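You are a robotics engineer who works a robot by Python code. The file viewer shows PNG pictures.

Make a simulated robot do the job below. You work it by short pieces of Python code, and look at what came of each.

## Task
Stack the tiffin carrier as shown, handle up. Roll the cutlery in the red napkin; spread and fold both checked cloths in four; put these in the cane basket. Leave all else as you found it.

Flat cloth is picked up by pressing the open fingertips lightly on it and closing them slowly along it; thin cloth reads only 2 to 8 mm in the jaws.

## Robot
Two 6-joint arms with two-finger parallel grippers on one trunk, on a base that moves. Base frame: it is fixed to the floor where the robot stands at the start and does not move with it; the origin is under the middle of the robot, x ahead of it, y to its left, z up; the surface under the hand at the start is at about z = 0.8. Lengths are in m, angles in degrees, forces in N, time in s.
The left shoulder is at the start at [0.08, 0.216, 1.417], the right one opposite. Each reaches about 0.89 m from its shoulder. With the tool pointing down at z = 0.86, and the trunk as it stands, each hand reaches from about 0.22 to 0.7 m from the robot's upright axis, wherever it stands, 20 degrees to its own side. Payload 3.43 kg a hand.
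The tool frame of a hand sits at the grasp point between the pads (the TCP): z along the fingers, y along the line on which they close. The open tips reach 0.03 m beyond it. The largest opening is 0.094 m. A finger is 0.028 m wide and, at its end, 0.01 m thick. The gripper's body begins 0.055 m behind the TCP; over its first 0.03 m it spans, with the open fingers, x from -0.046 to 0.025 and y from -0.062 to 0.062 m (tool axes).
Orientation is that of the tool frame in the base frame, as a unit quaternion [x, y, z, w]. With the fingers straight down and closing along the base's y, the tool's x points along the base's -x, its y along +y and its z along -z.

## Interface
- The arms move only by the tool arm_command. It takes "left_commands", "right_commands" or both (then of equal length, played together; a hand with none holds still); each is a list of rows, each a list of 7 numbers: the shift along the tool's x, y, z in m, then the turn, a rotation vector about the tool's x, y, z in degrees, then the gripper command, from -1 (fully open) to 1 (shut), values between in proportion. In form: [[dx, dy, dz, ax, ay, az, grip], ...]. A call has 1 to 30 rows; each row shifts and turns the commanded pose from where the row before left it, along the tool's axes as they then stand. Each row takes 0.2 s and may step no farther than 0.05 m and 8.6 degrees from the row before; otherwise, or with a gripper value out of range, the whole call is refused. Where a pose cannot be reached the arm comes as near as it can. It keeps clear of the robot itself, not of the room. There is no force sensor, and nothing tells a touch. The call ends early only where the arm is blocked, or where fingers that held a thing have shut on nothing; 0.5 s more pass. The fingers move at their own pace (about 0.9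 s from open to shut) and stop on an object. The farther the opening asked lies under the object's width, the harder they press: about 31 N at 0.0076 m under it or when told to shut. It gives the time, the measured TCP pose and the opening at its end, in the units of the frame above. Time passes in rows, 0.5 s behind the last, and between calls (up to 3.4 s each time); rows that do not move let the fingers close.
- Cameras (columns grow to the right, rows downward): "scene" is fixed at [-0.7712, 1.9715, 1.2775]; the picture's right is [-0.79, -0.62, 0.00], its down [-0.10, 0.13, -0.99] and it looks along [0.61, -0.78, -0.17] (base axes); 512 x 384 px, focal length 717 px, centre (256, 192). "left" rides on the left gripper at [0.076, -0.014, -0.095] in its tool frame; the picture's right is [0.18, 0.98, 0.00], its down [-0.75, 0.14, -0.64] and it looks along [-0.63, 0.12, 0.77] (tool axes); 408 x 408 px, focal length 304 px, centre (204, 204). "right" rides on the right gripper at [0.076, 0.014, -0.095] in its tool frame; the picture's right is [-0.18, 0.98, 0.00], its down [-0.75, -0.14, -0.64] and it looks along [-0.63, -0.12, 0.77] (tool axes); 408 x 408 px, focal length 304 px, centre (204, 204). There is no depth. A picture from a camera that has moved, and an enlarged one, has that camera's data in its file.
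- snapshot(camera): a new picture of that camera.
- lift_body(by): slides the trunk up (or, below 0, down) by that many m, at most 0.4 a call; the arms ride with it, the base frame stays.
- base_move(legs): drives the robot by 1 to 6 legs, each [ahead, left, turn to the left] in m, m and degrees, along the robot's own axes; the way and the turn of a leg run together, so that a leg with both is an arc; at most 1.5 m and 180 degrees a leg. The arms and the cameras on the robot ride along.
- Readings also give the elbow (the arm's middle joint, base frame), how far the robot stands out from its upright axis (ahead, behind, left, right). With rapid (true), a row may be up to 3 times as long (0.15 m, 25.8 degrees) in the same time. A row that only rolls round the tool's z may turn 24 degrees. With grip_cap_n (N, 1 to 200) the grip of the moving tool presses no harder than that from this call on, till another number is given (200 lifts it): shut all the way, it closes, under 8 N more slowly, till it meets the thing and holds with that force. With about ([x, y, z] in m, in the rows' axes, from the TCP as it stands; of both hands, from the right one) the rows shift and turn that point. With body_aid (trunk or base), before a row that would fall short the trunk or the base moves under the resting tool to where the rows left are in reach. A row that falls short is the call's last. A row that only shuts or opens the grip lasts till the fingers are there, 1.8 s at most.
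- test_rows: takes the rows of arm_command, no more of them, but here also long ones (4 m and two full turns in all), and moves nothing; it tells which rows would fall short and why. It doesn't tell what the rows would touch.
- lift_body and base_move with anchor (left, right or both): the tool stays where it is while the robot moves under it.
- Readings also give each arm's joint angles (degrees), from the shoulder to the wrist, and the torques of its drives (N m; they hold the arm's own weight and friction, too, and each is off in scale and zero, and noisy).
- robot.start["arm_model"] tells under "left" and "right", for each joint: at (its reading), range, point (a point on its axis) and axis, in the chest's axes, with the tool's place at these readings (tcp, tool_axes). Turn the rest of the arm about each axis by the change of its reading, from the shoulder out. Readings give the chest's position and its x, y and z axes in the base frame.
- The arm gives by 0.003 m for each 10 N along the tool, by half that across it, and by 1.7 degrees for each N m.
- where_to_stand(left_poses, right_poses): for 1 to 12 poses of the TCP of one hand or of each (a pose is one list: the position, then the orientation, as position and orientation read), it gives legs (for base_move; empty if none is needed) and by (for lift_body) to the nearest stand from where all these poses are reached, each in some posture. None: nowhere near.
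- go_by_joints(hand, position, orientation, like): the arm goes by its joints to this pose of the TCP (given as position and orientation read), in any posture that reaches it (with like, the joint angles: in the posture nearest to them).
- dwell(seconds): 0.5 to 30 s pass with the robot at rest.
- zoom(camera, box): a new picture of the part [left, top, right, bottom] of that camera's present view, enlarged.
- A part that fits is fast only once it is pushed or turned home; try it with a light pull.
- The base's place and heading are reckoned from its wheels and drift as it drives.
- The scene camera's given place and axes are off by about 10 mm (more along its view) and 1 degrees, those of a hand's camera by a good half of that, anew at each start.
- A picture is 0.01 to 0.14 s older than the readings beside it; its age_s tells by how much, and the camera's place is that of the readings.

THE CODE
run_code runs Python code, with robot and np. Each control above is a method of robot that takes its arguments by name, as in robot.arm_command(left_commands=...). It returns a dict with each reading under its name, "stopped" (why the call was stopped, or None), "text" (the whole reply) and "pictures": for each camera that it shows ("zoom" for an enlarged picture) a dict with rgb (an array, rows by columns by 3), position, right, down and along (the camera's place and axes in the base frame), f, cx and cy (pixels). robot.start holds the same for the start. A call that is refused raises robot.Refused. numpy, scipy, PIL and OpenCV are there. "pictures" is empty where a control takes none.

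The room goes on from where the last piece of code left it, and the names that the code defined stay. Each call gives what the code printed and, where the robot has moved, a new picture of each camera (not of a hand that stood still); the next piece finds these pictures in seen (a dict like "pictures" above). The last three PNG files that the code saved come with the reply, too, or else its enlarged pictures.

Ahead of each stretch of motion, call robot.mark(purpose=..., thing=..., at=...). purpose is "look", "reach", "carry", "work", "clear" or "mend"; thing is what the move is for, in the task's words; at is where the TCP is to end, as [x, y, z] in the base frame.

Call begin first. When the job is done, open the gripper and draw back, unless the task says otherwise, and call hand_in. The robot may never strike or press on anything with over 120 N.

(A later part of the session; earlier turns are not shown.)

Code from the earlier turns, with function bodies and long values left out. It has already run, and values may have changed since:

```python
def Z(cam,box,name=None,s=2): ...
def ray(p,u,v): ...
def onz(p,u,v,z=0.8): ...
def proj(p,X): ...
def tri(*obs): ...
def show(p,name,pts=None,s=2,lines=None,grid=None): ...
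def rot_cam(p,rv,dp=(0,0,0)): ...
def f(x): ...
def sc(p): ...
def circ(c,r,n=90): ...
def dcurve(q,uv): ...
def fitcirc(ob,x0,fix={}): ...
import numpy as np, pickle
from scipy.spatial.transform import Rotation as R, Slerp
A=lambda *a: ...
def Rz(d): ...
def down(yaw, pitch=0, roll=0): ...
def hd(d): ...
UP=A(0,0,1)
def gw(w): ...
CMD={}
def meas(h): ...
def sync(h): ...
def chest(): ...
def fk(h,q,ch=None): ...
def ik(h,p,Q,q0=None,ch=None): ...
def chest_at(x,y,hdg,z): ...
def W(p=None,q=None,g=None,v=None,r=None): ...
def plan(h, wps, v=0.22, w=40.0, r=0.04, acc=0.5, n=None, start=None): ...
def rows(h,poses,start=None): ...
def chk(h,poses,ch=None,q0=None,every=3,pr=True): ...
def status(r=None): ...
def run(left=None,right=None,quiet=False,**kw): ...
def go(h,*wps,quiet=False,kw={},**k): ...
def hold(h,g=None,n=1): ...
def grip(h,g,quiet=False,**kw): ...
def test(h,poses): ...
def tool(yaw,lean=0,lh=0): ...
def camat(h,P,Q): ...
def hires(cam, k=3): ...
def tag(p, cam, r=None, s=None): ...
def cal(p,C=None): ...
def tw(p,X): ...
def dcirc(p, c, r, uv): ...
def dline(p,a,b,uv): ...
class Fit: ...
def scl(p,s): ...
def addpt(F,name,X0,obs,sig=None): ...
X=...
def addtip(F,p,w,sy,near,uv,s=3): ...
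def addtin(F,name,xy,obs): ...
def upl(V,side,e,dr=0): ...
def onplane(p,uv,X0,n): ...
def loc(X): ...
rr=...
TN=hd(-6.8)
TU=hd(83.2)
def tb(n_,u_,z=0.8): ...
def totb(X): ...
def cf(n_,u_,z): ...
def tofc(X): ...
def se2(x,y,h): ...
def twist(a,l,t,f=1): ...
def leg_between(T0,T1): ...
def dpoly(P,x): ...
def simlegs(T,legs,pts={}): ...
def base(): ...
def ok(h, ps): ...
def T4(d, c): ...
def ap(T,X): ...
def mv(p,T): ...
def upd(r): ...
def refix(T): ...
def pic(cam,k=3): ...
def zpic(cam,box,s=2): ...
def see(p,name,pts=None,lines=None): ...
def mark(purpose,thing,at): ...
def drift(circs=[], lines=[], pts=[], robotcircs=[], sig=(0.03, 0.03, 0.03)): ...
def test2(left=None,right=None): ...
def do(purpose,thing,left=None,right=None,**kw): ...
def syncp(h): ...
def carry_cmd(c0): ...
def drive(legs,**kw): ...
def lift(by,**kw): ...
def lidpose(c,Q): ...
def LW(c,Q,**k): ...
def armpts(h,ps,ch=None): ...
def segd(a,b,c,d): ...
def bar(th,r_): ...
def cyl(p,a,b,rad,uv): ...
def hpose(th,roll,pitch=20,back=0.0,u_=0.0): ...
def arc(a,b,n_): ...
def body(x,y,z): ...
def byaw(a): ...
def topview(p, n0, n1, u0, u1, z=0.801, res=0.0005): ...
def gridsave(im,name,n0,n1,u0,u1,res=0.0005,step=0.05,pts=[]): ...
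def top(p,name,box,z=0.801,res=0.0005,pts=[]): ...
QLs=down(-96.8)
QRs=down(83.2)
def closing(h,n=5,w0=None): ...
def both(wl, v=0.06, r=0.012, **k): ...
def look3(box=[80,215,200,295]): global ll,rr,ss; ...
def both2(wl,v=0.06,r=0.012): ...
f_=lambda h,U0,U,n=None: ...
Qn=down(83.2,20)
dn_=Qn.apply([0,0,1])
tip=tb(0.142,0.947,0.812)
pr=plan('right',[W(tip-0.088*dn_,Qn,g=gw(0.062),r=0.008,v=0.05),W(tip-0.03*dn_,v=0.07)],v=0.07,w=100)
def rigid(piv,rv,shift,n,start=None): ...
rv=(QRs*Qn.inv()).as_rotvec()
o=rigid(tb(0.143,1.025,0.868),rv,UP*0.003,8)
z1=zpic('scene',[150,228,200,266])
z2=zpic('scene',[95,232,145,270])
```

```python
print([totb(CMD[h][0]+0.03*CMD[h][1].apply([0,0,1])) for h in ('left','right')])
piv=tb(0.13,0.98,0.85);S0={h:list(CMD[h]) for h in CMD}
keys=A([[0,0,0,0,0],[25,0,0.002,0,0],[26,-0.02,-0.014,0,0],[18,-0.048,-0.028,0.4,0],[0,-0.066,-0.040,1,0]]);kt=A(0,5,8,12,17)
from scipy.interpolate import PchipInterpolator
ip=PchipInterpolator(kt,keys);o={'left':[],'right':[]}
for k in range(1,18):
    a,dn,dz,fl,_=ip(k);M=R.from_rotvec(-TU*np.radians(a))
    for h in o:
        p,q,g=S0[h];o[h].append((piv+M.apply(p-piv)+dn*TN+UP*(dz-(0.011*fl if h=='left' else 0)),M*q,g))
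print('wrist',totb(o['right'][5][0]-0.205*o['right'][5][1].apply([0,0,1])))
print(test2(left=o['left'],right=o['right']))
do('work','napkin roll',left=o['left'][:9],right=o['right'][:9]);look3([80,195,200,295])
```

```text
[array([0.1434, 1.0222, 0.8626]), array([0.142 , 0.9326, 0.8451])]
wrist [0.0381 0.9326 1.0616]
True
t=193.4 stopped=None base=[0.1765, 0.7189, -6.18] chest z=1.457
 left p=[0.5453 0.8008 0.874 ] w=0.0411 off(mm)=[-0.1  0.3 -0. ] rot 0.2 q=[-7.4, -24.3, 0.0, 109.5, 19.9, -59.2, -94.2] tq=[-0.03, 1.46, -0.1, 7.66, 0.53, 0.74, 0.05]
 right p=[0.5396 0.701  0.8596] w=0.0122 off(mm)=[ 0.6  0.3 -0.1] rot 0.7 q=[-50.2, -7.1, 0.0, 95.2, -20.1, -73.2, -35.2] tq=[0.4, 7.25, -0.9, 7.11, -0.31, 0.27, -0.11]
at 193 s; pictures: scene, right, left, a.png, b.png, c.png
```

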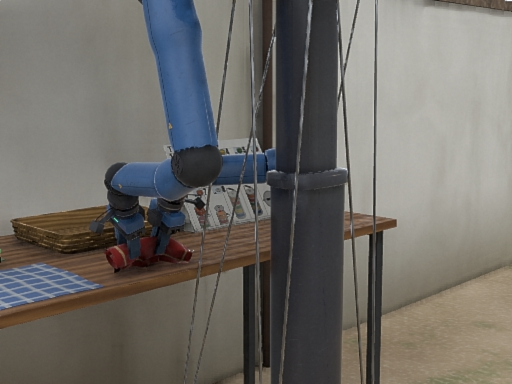

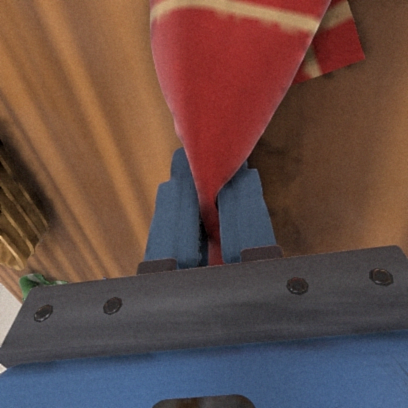

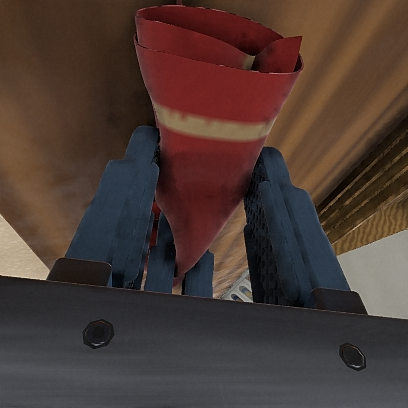

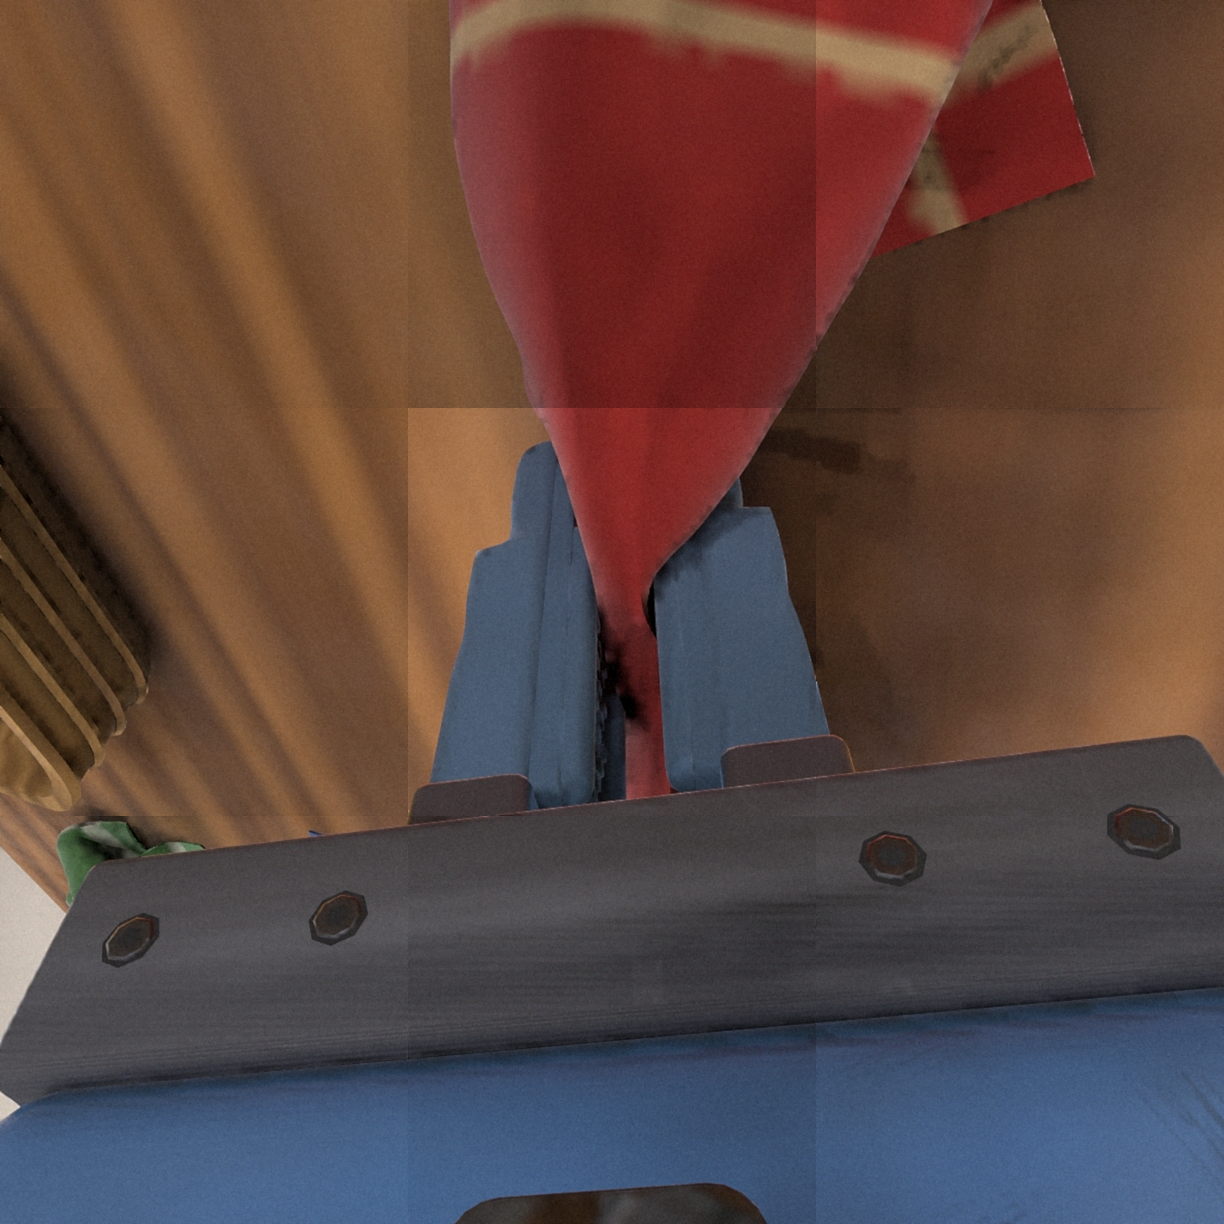

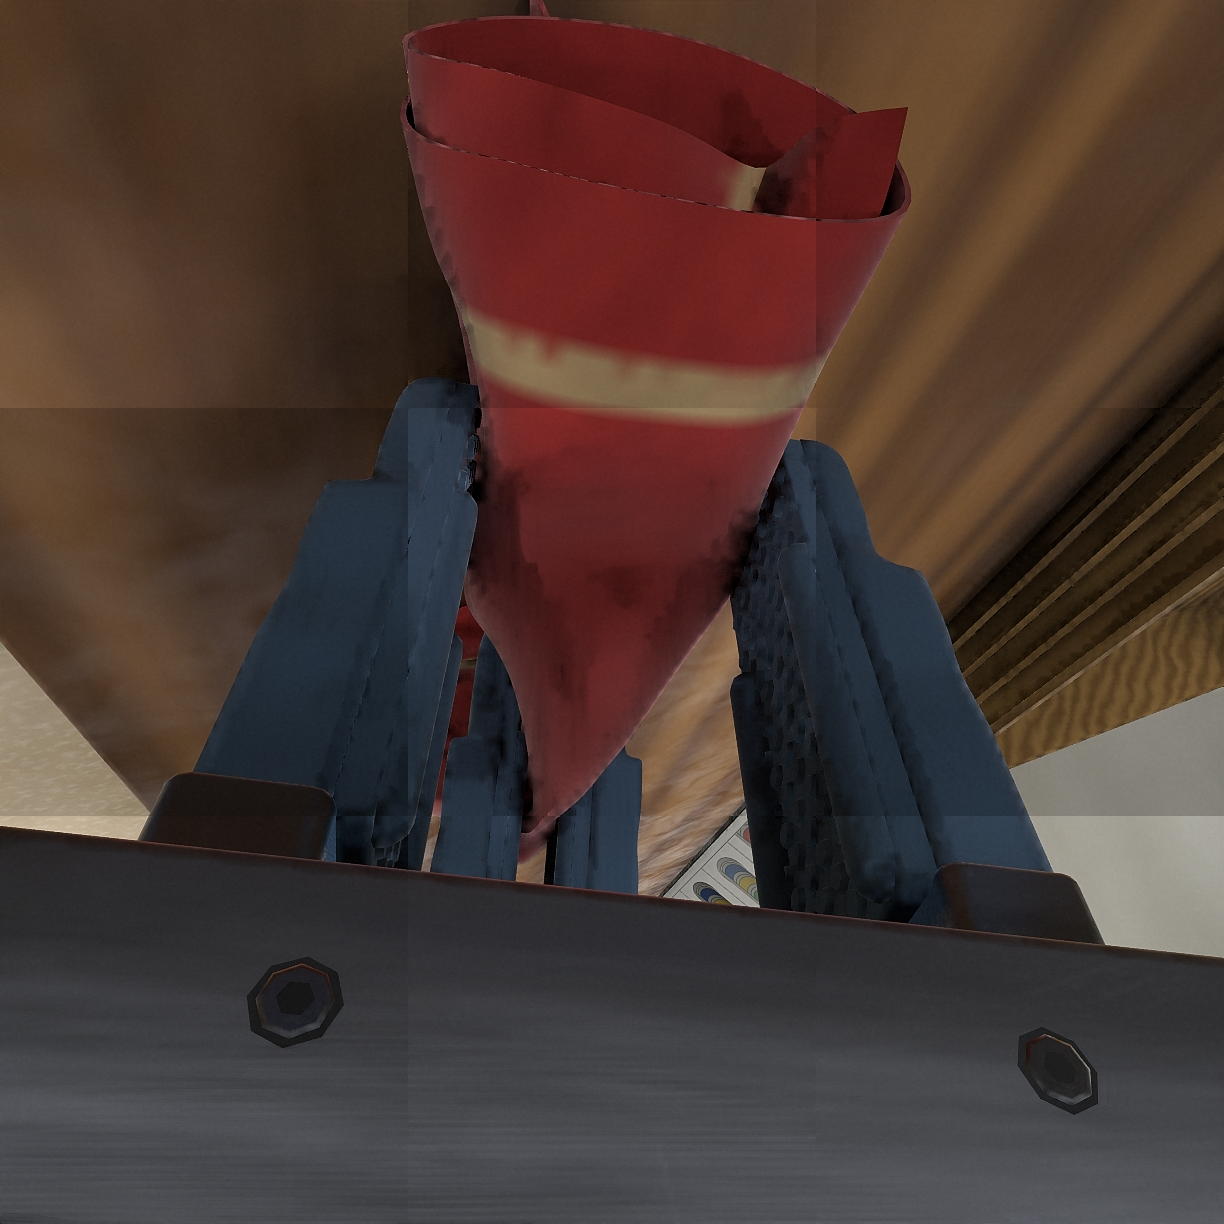

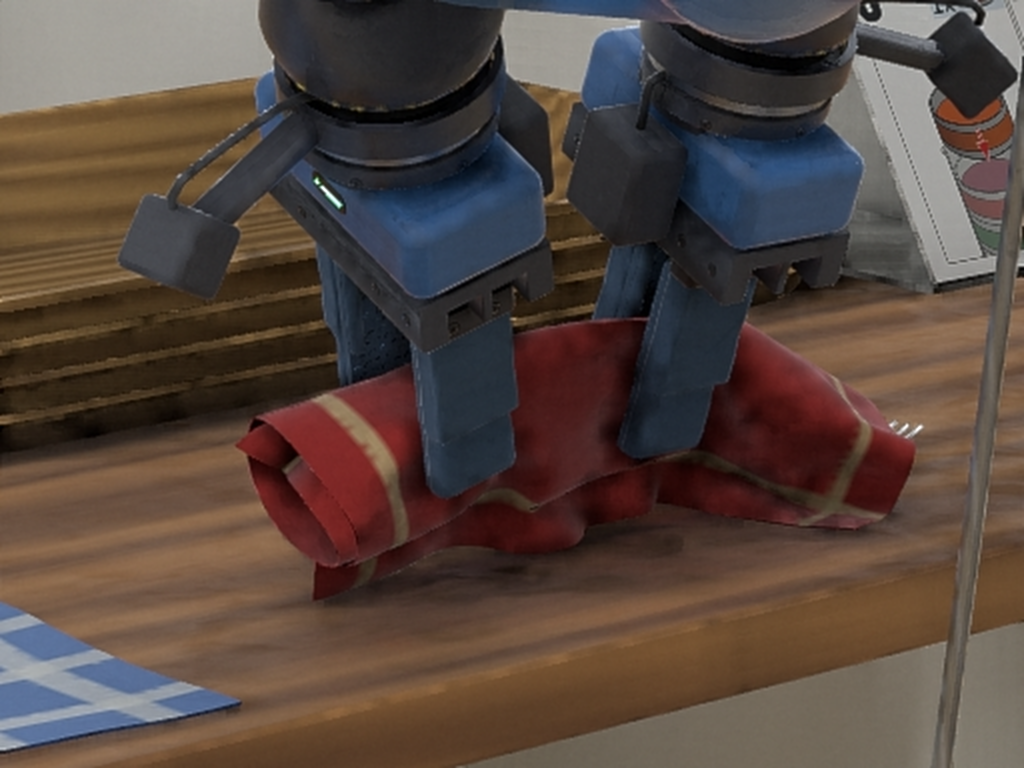

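```python
r=do('work','napkin roll',left=o['left'][9:],right=o['right'][9:])
look3([80,205,200,295])
print(meas('left'),meas('right'))
```

```text
t=195.6 stopped=None base=[0.1765, 0.7189, -6.18] chest z=1.457
 left p=[0.5256 0.8032 0.8401] w=0.0415 off(mm)=[0.1 0.3 0.4] rot 0.1 q=[-5.8, -14.1, 0.0, 99.2, 20.0, -83.6, -87.0] tq=[-0.21, 3.31, -0.25, 7.37, 0.66, 0.26, 0.09]
 right p=[0.5133 0.7043 0.8374] w=0.0122 off(mm)=[1.  0.5 2.3] rot 0.6 q=[-42.4, -0.4, 0.0, 87.6, 0.3, -87.7, -46.6] tq=[-0.57, 8.72, -1.3, 5.85, 0.08, 0.27, 0.08]
(array([0.5256, 0.8032, 0.8401]), Rotation.from_matrix(array([[ 0.1118,  0.9929, -0.0399],
                            [ 0.9335, -0.1187, -0.3384],
                            [-0.3408,  0.0006, -0.9401]]))) (array([0.5133, 0.7043, 0.8374]), Rotation.from_matrix(array([[-0.1251, -0.9921, -0.0085],
                            [-0.9921,  0.1251,  0.0004],
                            [ 0.0007,  0.0085, -1.    ]])))
at 196 s; pictures: scene, right, left, a.png, b.png, c.png
```

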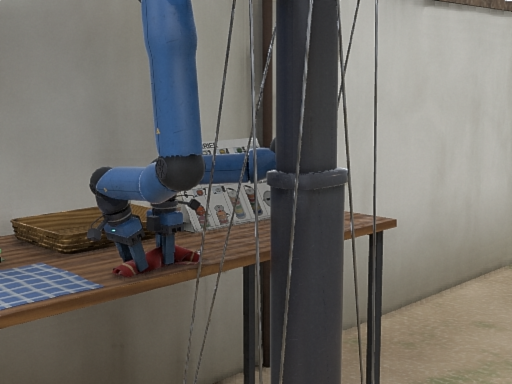

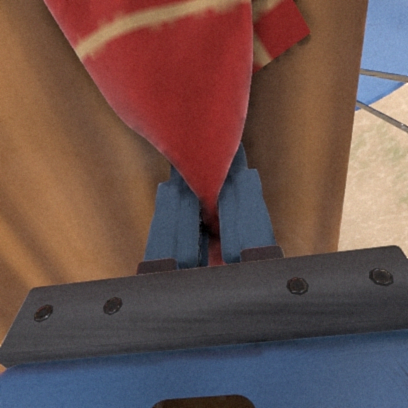

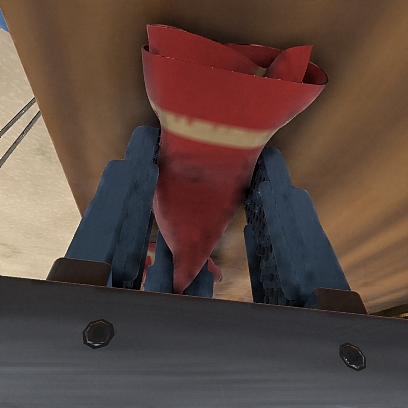

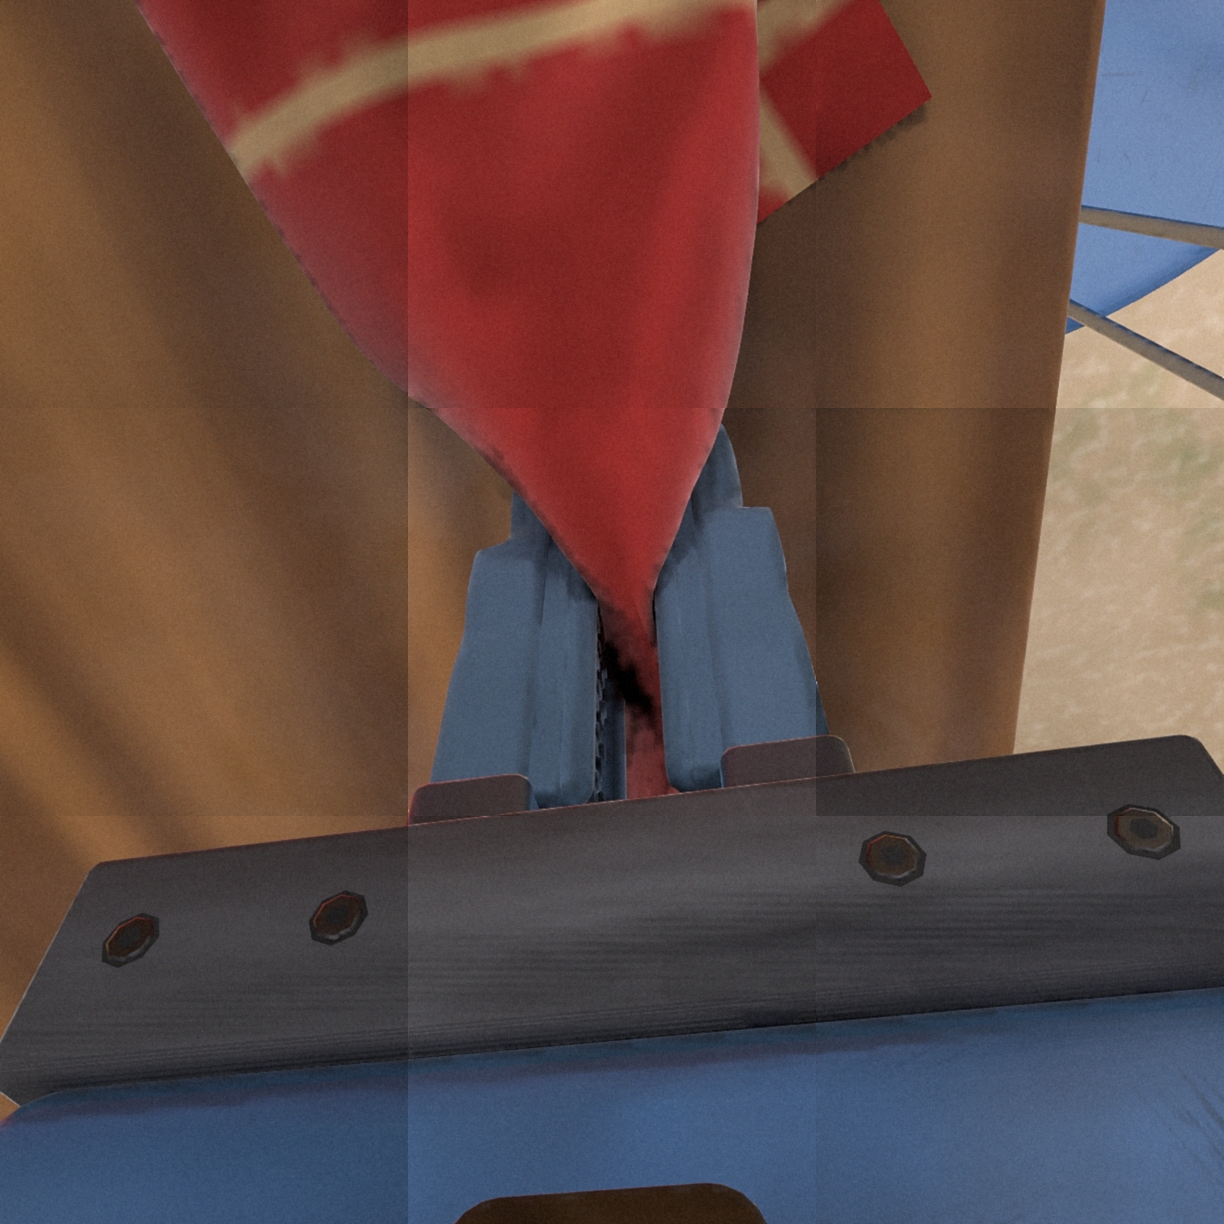

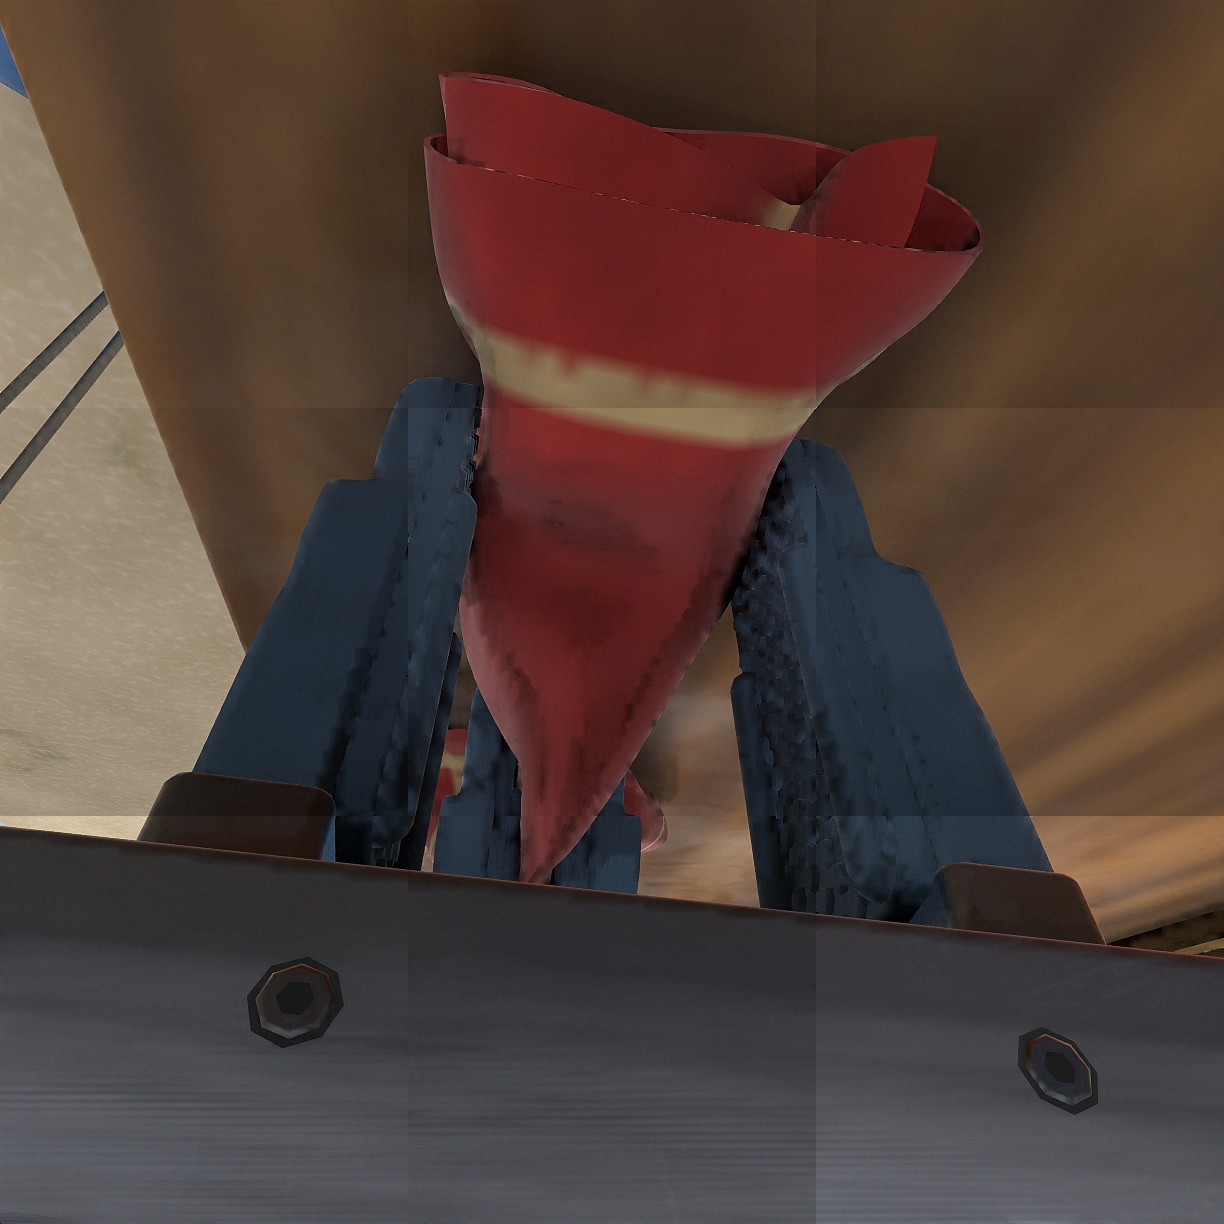

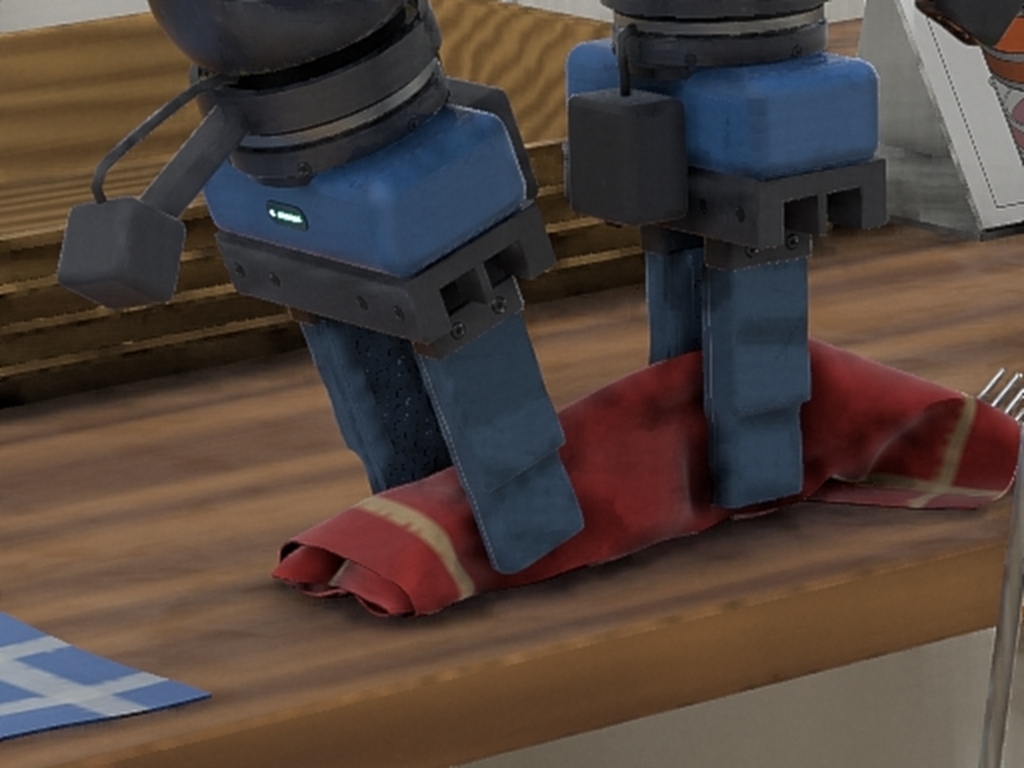

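```python
import inspect
print([ (h,totb(CMD[h][0]),CMD[h][2]) for h in CMD])
```

```text
[('left', array([0.0774, 1.0324, 0.8397]), np.float64(1.0)), ('right', array([0.076 , 0.9326, 0.8351]), 1.0)]
at 196 s; pictures: none, as the robot has not moved
```

```python
import dis
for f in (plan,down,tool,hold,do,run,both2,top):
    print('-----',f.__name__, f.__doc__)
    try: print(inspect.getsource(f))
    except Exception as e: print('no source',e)
print(down(83.2).as_matrix().round(3)); print(down(83.2,20).as_matrix().round(3)); print(down(0,0,20).as_matrix().round(3))
print(tool(0,20,90).as_matrix().round(3))
print(gw(0.03),gw(0.094),gw(0))
print(TN,TU,tb(0,0,0.8))
```

```text
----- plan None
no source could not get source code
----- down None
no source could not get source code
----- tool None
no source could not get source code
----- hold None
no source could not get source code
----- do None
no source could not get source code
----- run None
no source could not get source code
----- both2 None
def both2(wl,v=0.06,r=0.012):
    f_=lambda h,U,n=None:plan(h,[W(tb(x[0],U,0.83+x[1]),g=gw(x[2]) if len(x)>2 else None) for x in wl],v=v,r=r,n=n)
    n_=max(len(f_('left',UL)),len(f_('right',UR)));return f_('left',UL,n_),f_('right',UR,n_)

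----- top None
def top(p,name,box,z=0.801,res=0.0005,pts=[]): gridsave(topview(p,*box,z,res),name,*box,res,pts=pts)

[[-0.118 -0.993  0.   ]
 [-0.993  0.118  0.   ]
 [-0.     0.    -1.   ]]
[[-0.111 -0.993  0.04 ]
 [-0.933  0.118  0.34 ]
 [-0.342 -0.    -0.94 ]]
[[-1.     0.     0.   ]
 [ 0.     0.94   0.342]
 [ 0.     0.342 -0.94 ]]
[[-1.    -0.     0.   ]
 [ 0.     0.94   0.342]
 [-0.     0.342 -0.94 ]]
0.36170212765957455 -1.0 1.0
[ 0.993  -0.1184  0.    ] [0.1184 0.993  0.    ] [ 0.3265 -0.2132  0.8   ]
at 196 s; pictures: none, as the robot has not moved
```

```python
syncp('left');syncp('right')
pl,Ql,_=CMD['left']; pr,Qr,_=CMD['right']
zl=Ql.as_matrix()[:,2]
L=hold('left',gw(0.062),2)
Rr=hold('right',gw(0.05),2)
L2=plan('left',[W(pl-zl*0.004,g=gw(0.062)),W(pl-zl*0.06),W(tb(0.085,1.10,0.95),QLs,g=gw(0.04))],v=0.12,n=12)
R2=plan('right',[W(pr+UP*0.004,g=gw(0.05)),W(pr+UP*0.062),W(tb(0.076,0.84,0.905),g=gw(0.03)),W(tb(0.076,0.785,0.895),g=gw(0.0))],v=0.12,n=12)
print(len(L),len(L2),len(R2))
for x in R2: print(totb(x[0]).round(3),round(x[2],2))
```

```text
2 12 12
[0.077 0.933 0.846] -0.06
[0.077 0.933 0.865] -0.06
[0.077 0.931 0.883] -0.06
[0.077 0.923 0.895] -0.04
[0.077 0.909 0.901] 0.05
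[0.076 0.89  0.902] 0.14
[0.076 0.87  0.903] 0.22
[0.076 0.851 0.904] 0.31
[0.076 0.832 0.903] 0.46
[0.076 0.812 0.9  ] 0.68
[0.076 0.794 0.897] 0.9
[0.076 0.785 0.895] 1.0
at 196 s; pictures: none, as the robot has not moved
```

```python
print(meas('left')[0],meas('right')[0],[ (h,totb(CMD[h][0]).round(4),CMD[h][2]) for h in CMD])
r=do('clear','napkin roll',left=L[:1]+L2,right=Rr[:1]+R2)
look3([80,205,220,305])
```

```text
[0.5256 0.8032 0.8401] [0.5133 0.7043 0.8374] [('left', array([0.0774, 1.0328, 0.8401]), np.float64(1.0)), ('right', array([0.0769, 0.9331, 0.8374]), 1.0)]
t=199.6 stopped=None base=[0.1765, 0.7189, -6.18] chest z=1.457
 left p=[0.541  0.8692 0.9495] w=0.0415 off(mm)=[-0.1  0.2 -0.5] rot 0.2 q=[-6.1, -13.1, 0.0, 120.3, 0.1, -107.2, -84.4] tq=[-0.2, 4.13, 0.06, 7.09, 0.14, 0.16, 0.03]
 right p=[0.4925 0.5576 0.8934] w=0.0000 off(mm)=[-2.4  0.3 -1.6] rot 0.3 q=[-19.2, -14.2, 0.0, 111.1, -0.1, -97.0, -69.7] tq=[-0.32, 6.14, -0.98, 7.26, -0.09, 0.1, 0.03]
at 200 s; pictures: scene, right, left, a.png, b.png, c.png
```

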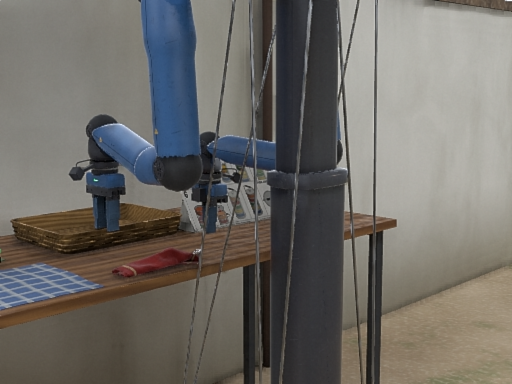

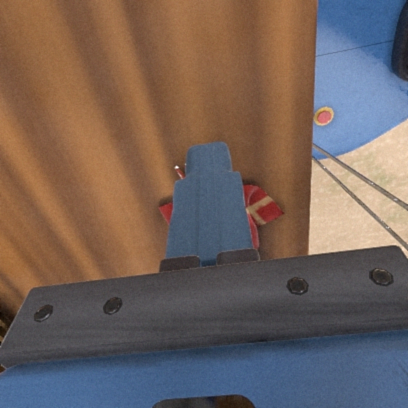

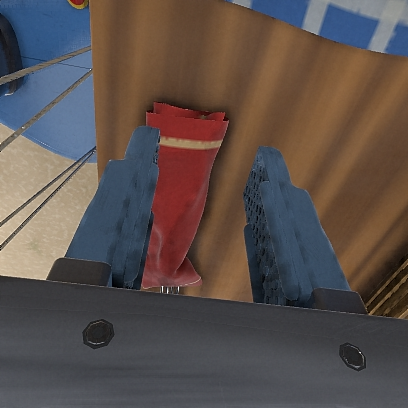

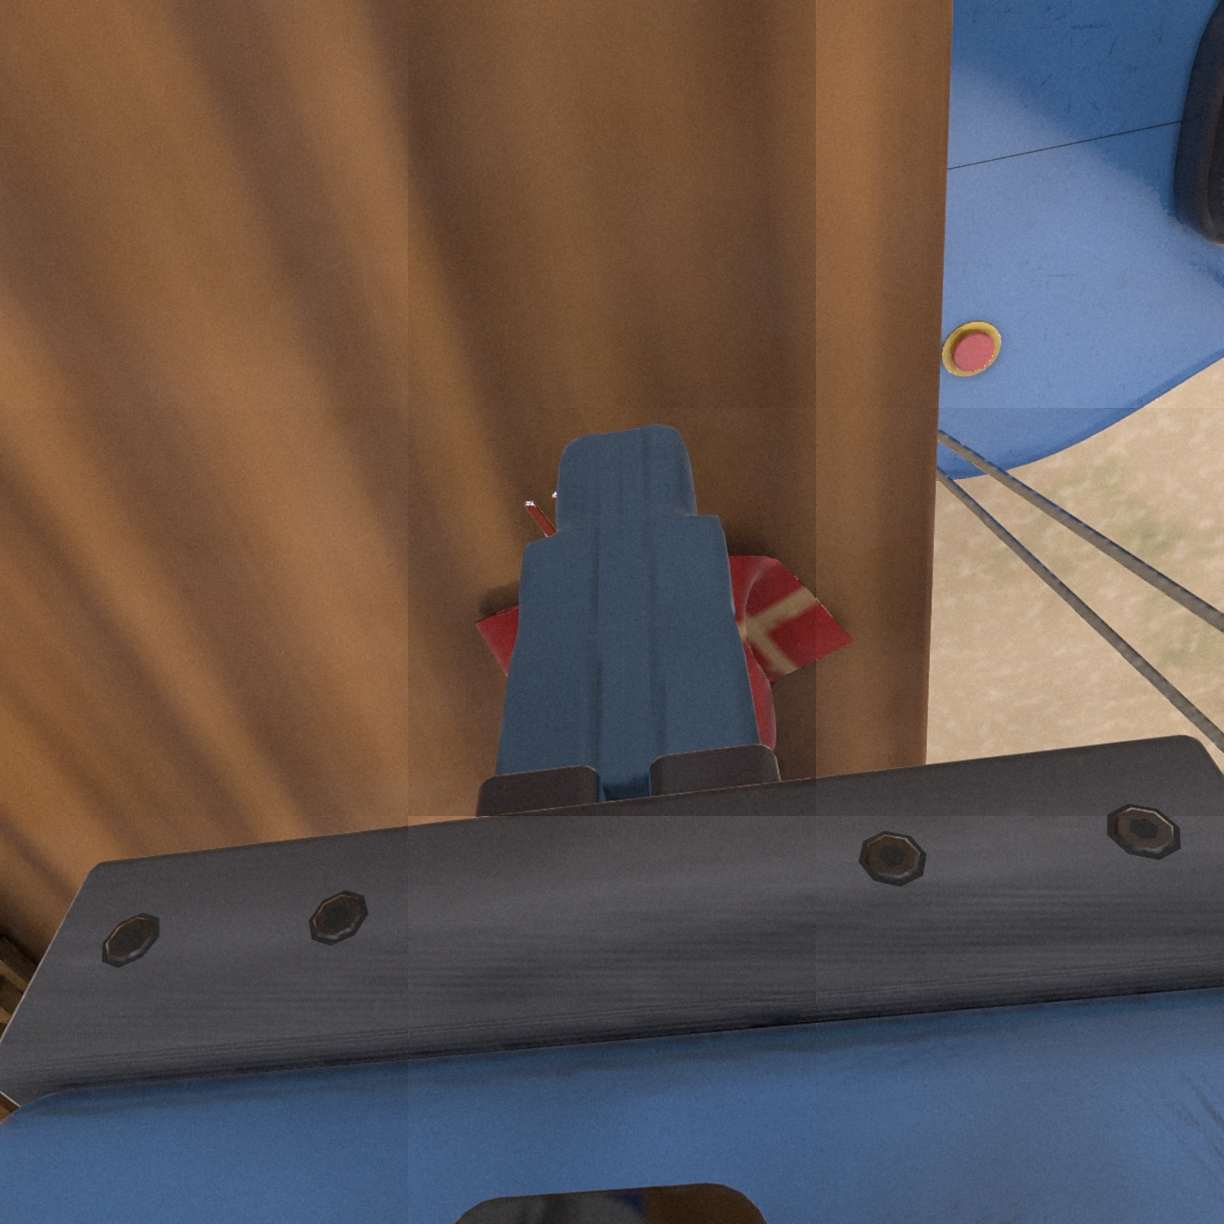

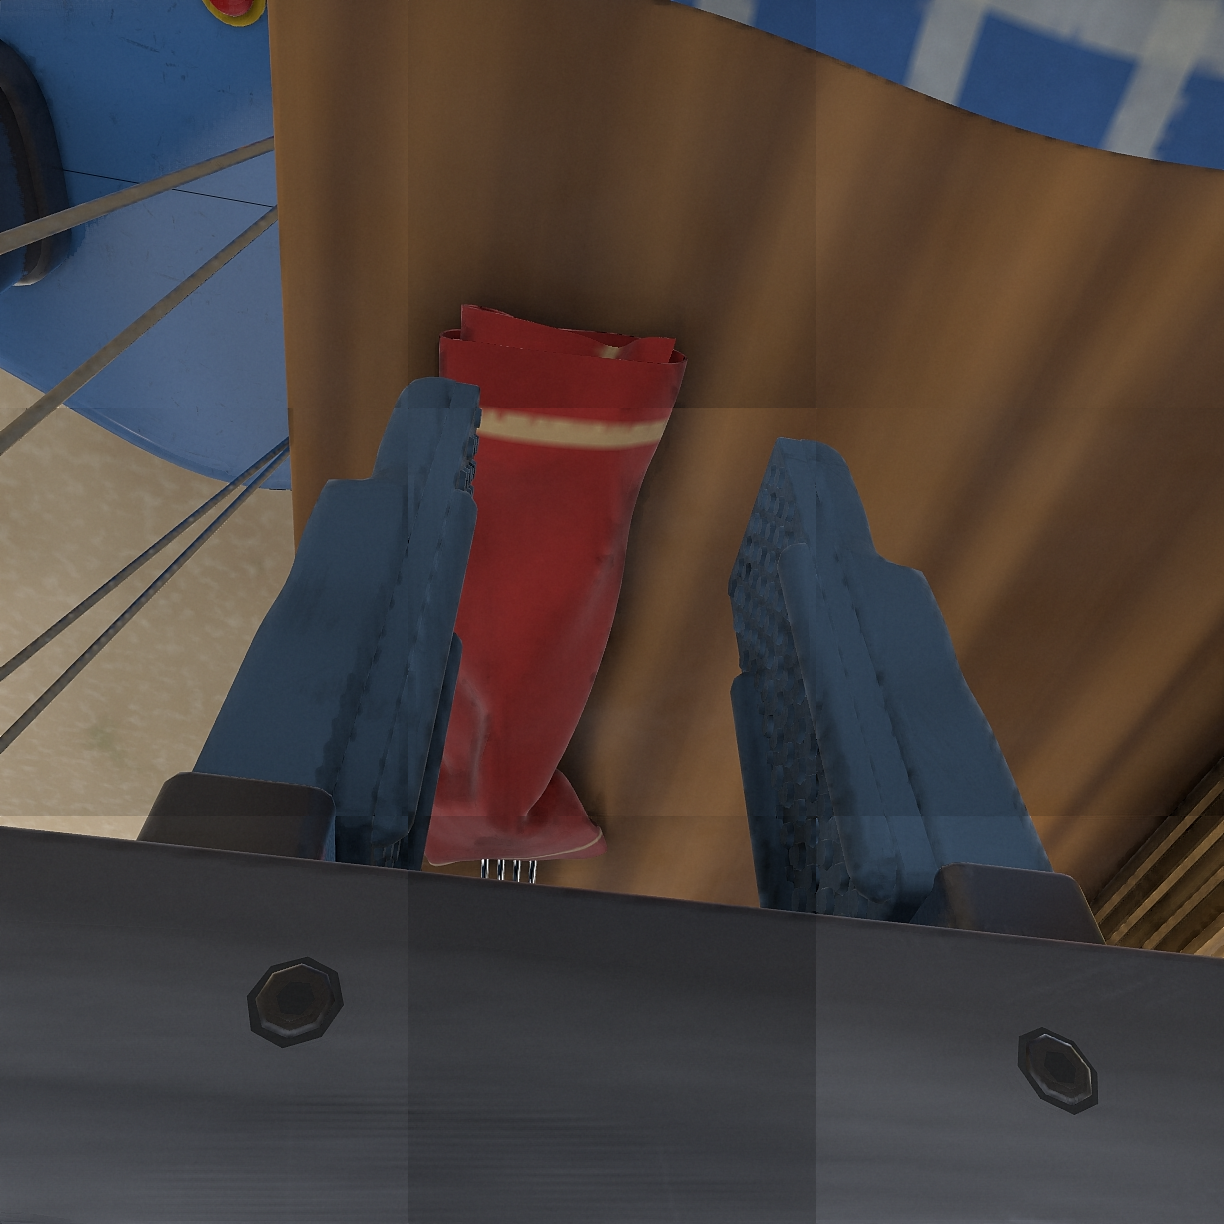

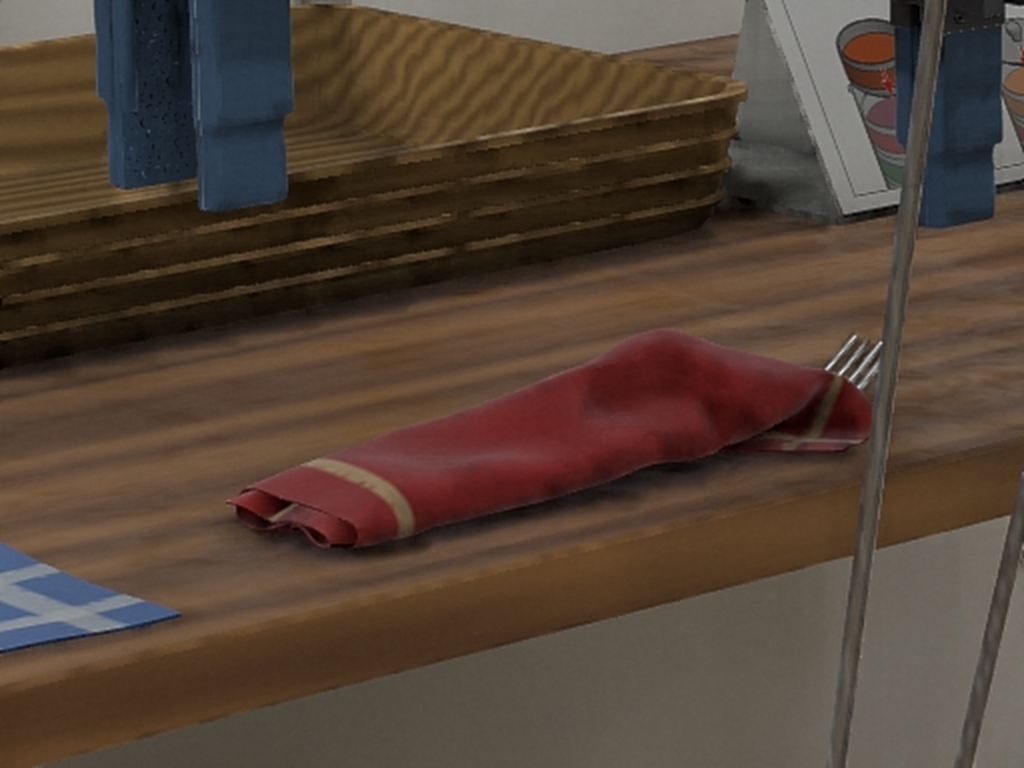

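```python
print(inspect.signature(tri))
try:
    X=tri([(cal(rr),529,504),(cal(ss),853,337)])
except Exception as e:
    print(e); X=tri(cal(rr),(529,504),cal(ss),(853,337))
print(X); 
Xp=X[0] if isinstance(X,tuple) else X
print(totb(Xp))
for z in (0.82,0.83):
    print(z,[totb(onz(cal(ll),u,v,z)).round(4) for u,v in [(484,875),(533,875),(430,862),(607,848),(462,307),(675,340)]])
print([totb(onz(cal(rr),u,v,0.802)).round(4) for u,v in [(476,623),(853,640),(778,558),(515,606)]])
print([totb(onz(cal(ll),u,v,0.812)).round(4) for u,v in [(462,307),(675,340),(440,335),(686,358)]])
```

```text
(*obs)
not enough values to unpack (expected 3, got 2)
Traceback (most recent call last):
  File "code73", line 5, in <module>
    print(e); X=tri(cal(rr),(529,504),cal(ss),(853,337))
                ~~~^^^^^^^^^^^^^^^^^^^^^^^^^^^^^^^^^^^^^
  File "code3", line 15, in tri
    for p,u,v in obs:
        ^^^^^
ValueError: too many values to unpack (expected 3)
at 200 s; pictures: none, as the robot has not moved
```

```python
X=tri((cal(rr),529,504),(cal(ss),853,337))
print(X); 
Xp=X[0] if isinstance(X,tuple) else X
print(totb(Xp))
for z in (0.82,0.83):
    print(z,[totb(onz(cal(ll),u,v,z)).round(4) for u,v in [(484,875),(533,875),(430,862),(607,848)]])
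print([totb(onz(cal(rr),u,v,0.802)).round(4) for u,v in [(476,623),(853,640),(778,558),(515,606)]])
print([totb(onz(cal(ll),u,v,0.812)).round(4) for u,v in [(462,307),(675,340),(440,335),(686,358)]])
```

```text
(array([0.524 , 0.5791, 0.8184]), [0.0006297442791064438, 0.0006297442791063326])
[0.1024 0.81   0.8184]
0.82 [array([0.0782, 0.8507, 0.82  ]), array([0.0977, 0.8545, 0.82  ]), array([0.0561, 0.8555, 0.82  ]), array([0.1239, 0.8778, 0.82  ])]
0.83 [array([0.0778, 0.8656, 0.83  ]), array([0.0964, 0.8691, 0.83  ]), array([0.0568, 0.8701, 0.83  ]), array([0.1214, 0.8914, 0.83  ])]
[array([0.1289, 0.8543, 0.802 ]), array([0.0257, 0.8798, 0.802 ]), array([0.0447, 0.8474, 0.802 ]), array([0.1168, 0.8504, 0.802 ])]
[array([0.0495, 1.0804, 0.812 ]), array([0.104 , 1.0819, 0.812 ]), array([0.0446, 1.072 , 0.812 ]), array([0.1079, 1.0777, 0.812 ])]
at 200 s; pictures: none, as the robot has not moved
```

```python
syncp('right');syncp('left')
R1=plan('right',[W(tb(0.094,0.778,0.85),QRs),W(tb(0.094,0.782,0.836)),],v=0.12,r=0.01)
R2=plan('right',[W(tb(0.0925,0.797,0.836)),W(tb(0.089,0.836,0.836))],v=0.045,r=0.01,start=R1[-1])
print(len(R1),len(R2))
r=do('mend','fork',right=R1+R2)
look3([80,205,220,305])
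```

```text
4 7
t=202.0 stopped=None base=[0.1765, 0.7189, -6.18] chest z=1.457
 left p=[0.541  0.869  0.9493] w=0.0415 off(mm)=[ 0.  -0.2 -0.2] rot 0.2 q=[-6.1, -13.1, 0.0, 120.2, 0.1, -107.2, -84.4] tq=[0.08, 3.86, -0.19, 7.22, 0.14, 0.18, 0.05]
 right p=[0.5143 0.6064 0.8359] w=0.0000 off(mm)=[ 0.5 -0.  -0.1] rot 0.5 q=[-27.4, -7.9, 0.0, 95.1, -0.2, -87.4, -61.5] tq=[0.27, 7.44, -0.79, 6.48, 0.06, 0.18, -0.03]
at 202 s; pictures: scene, right, a.png, b.png, c.png
```

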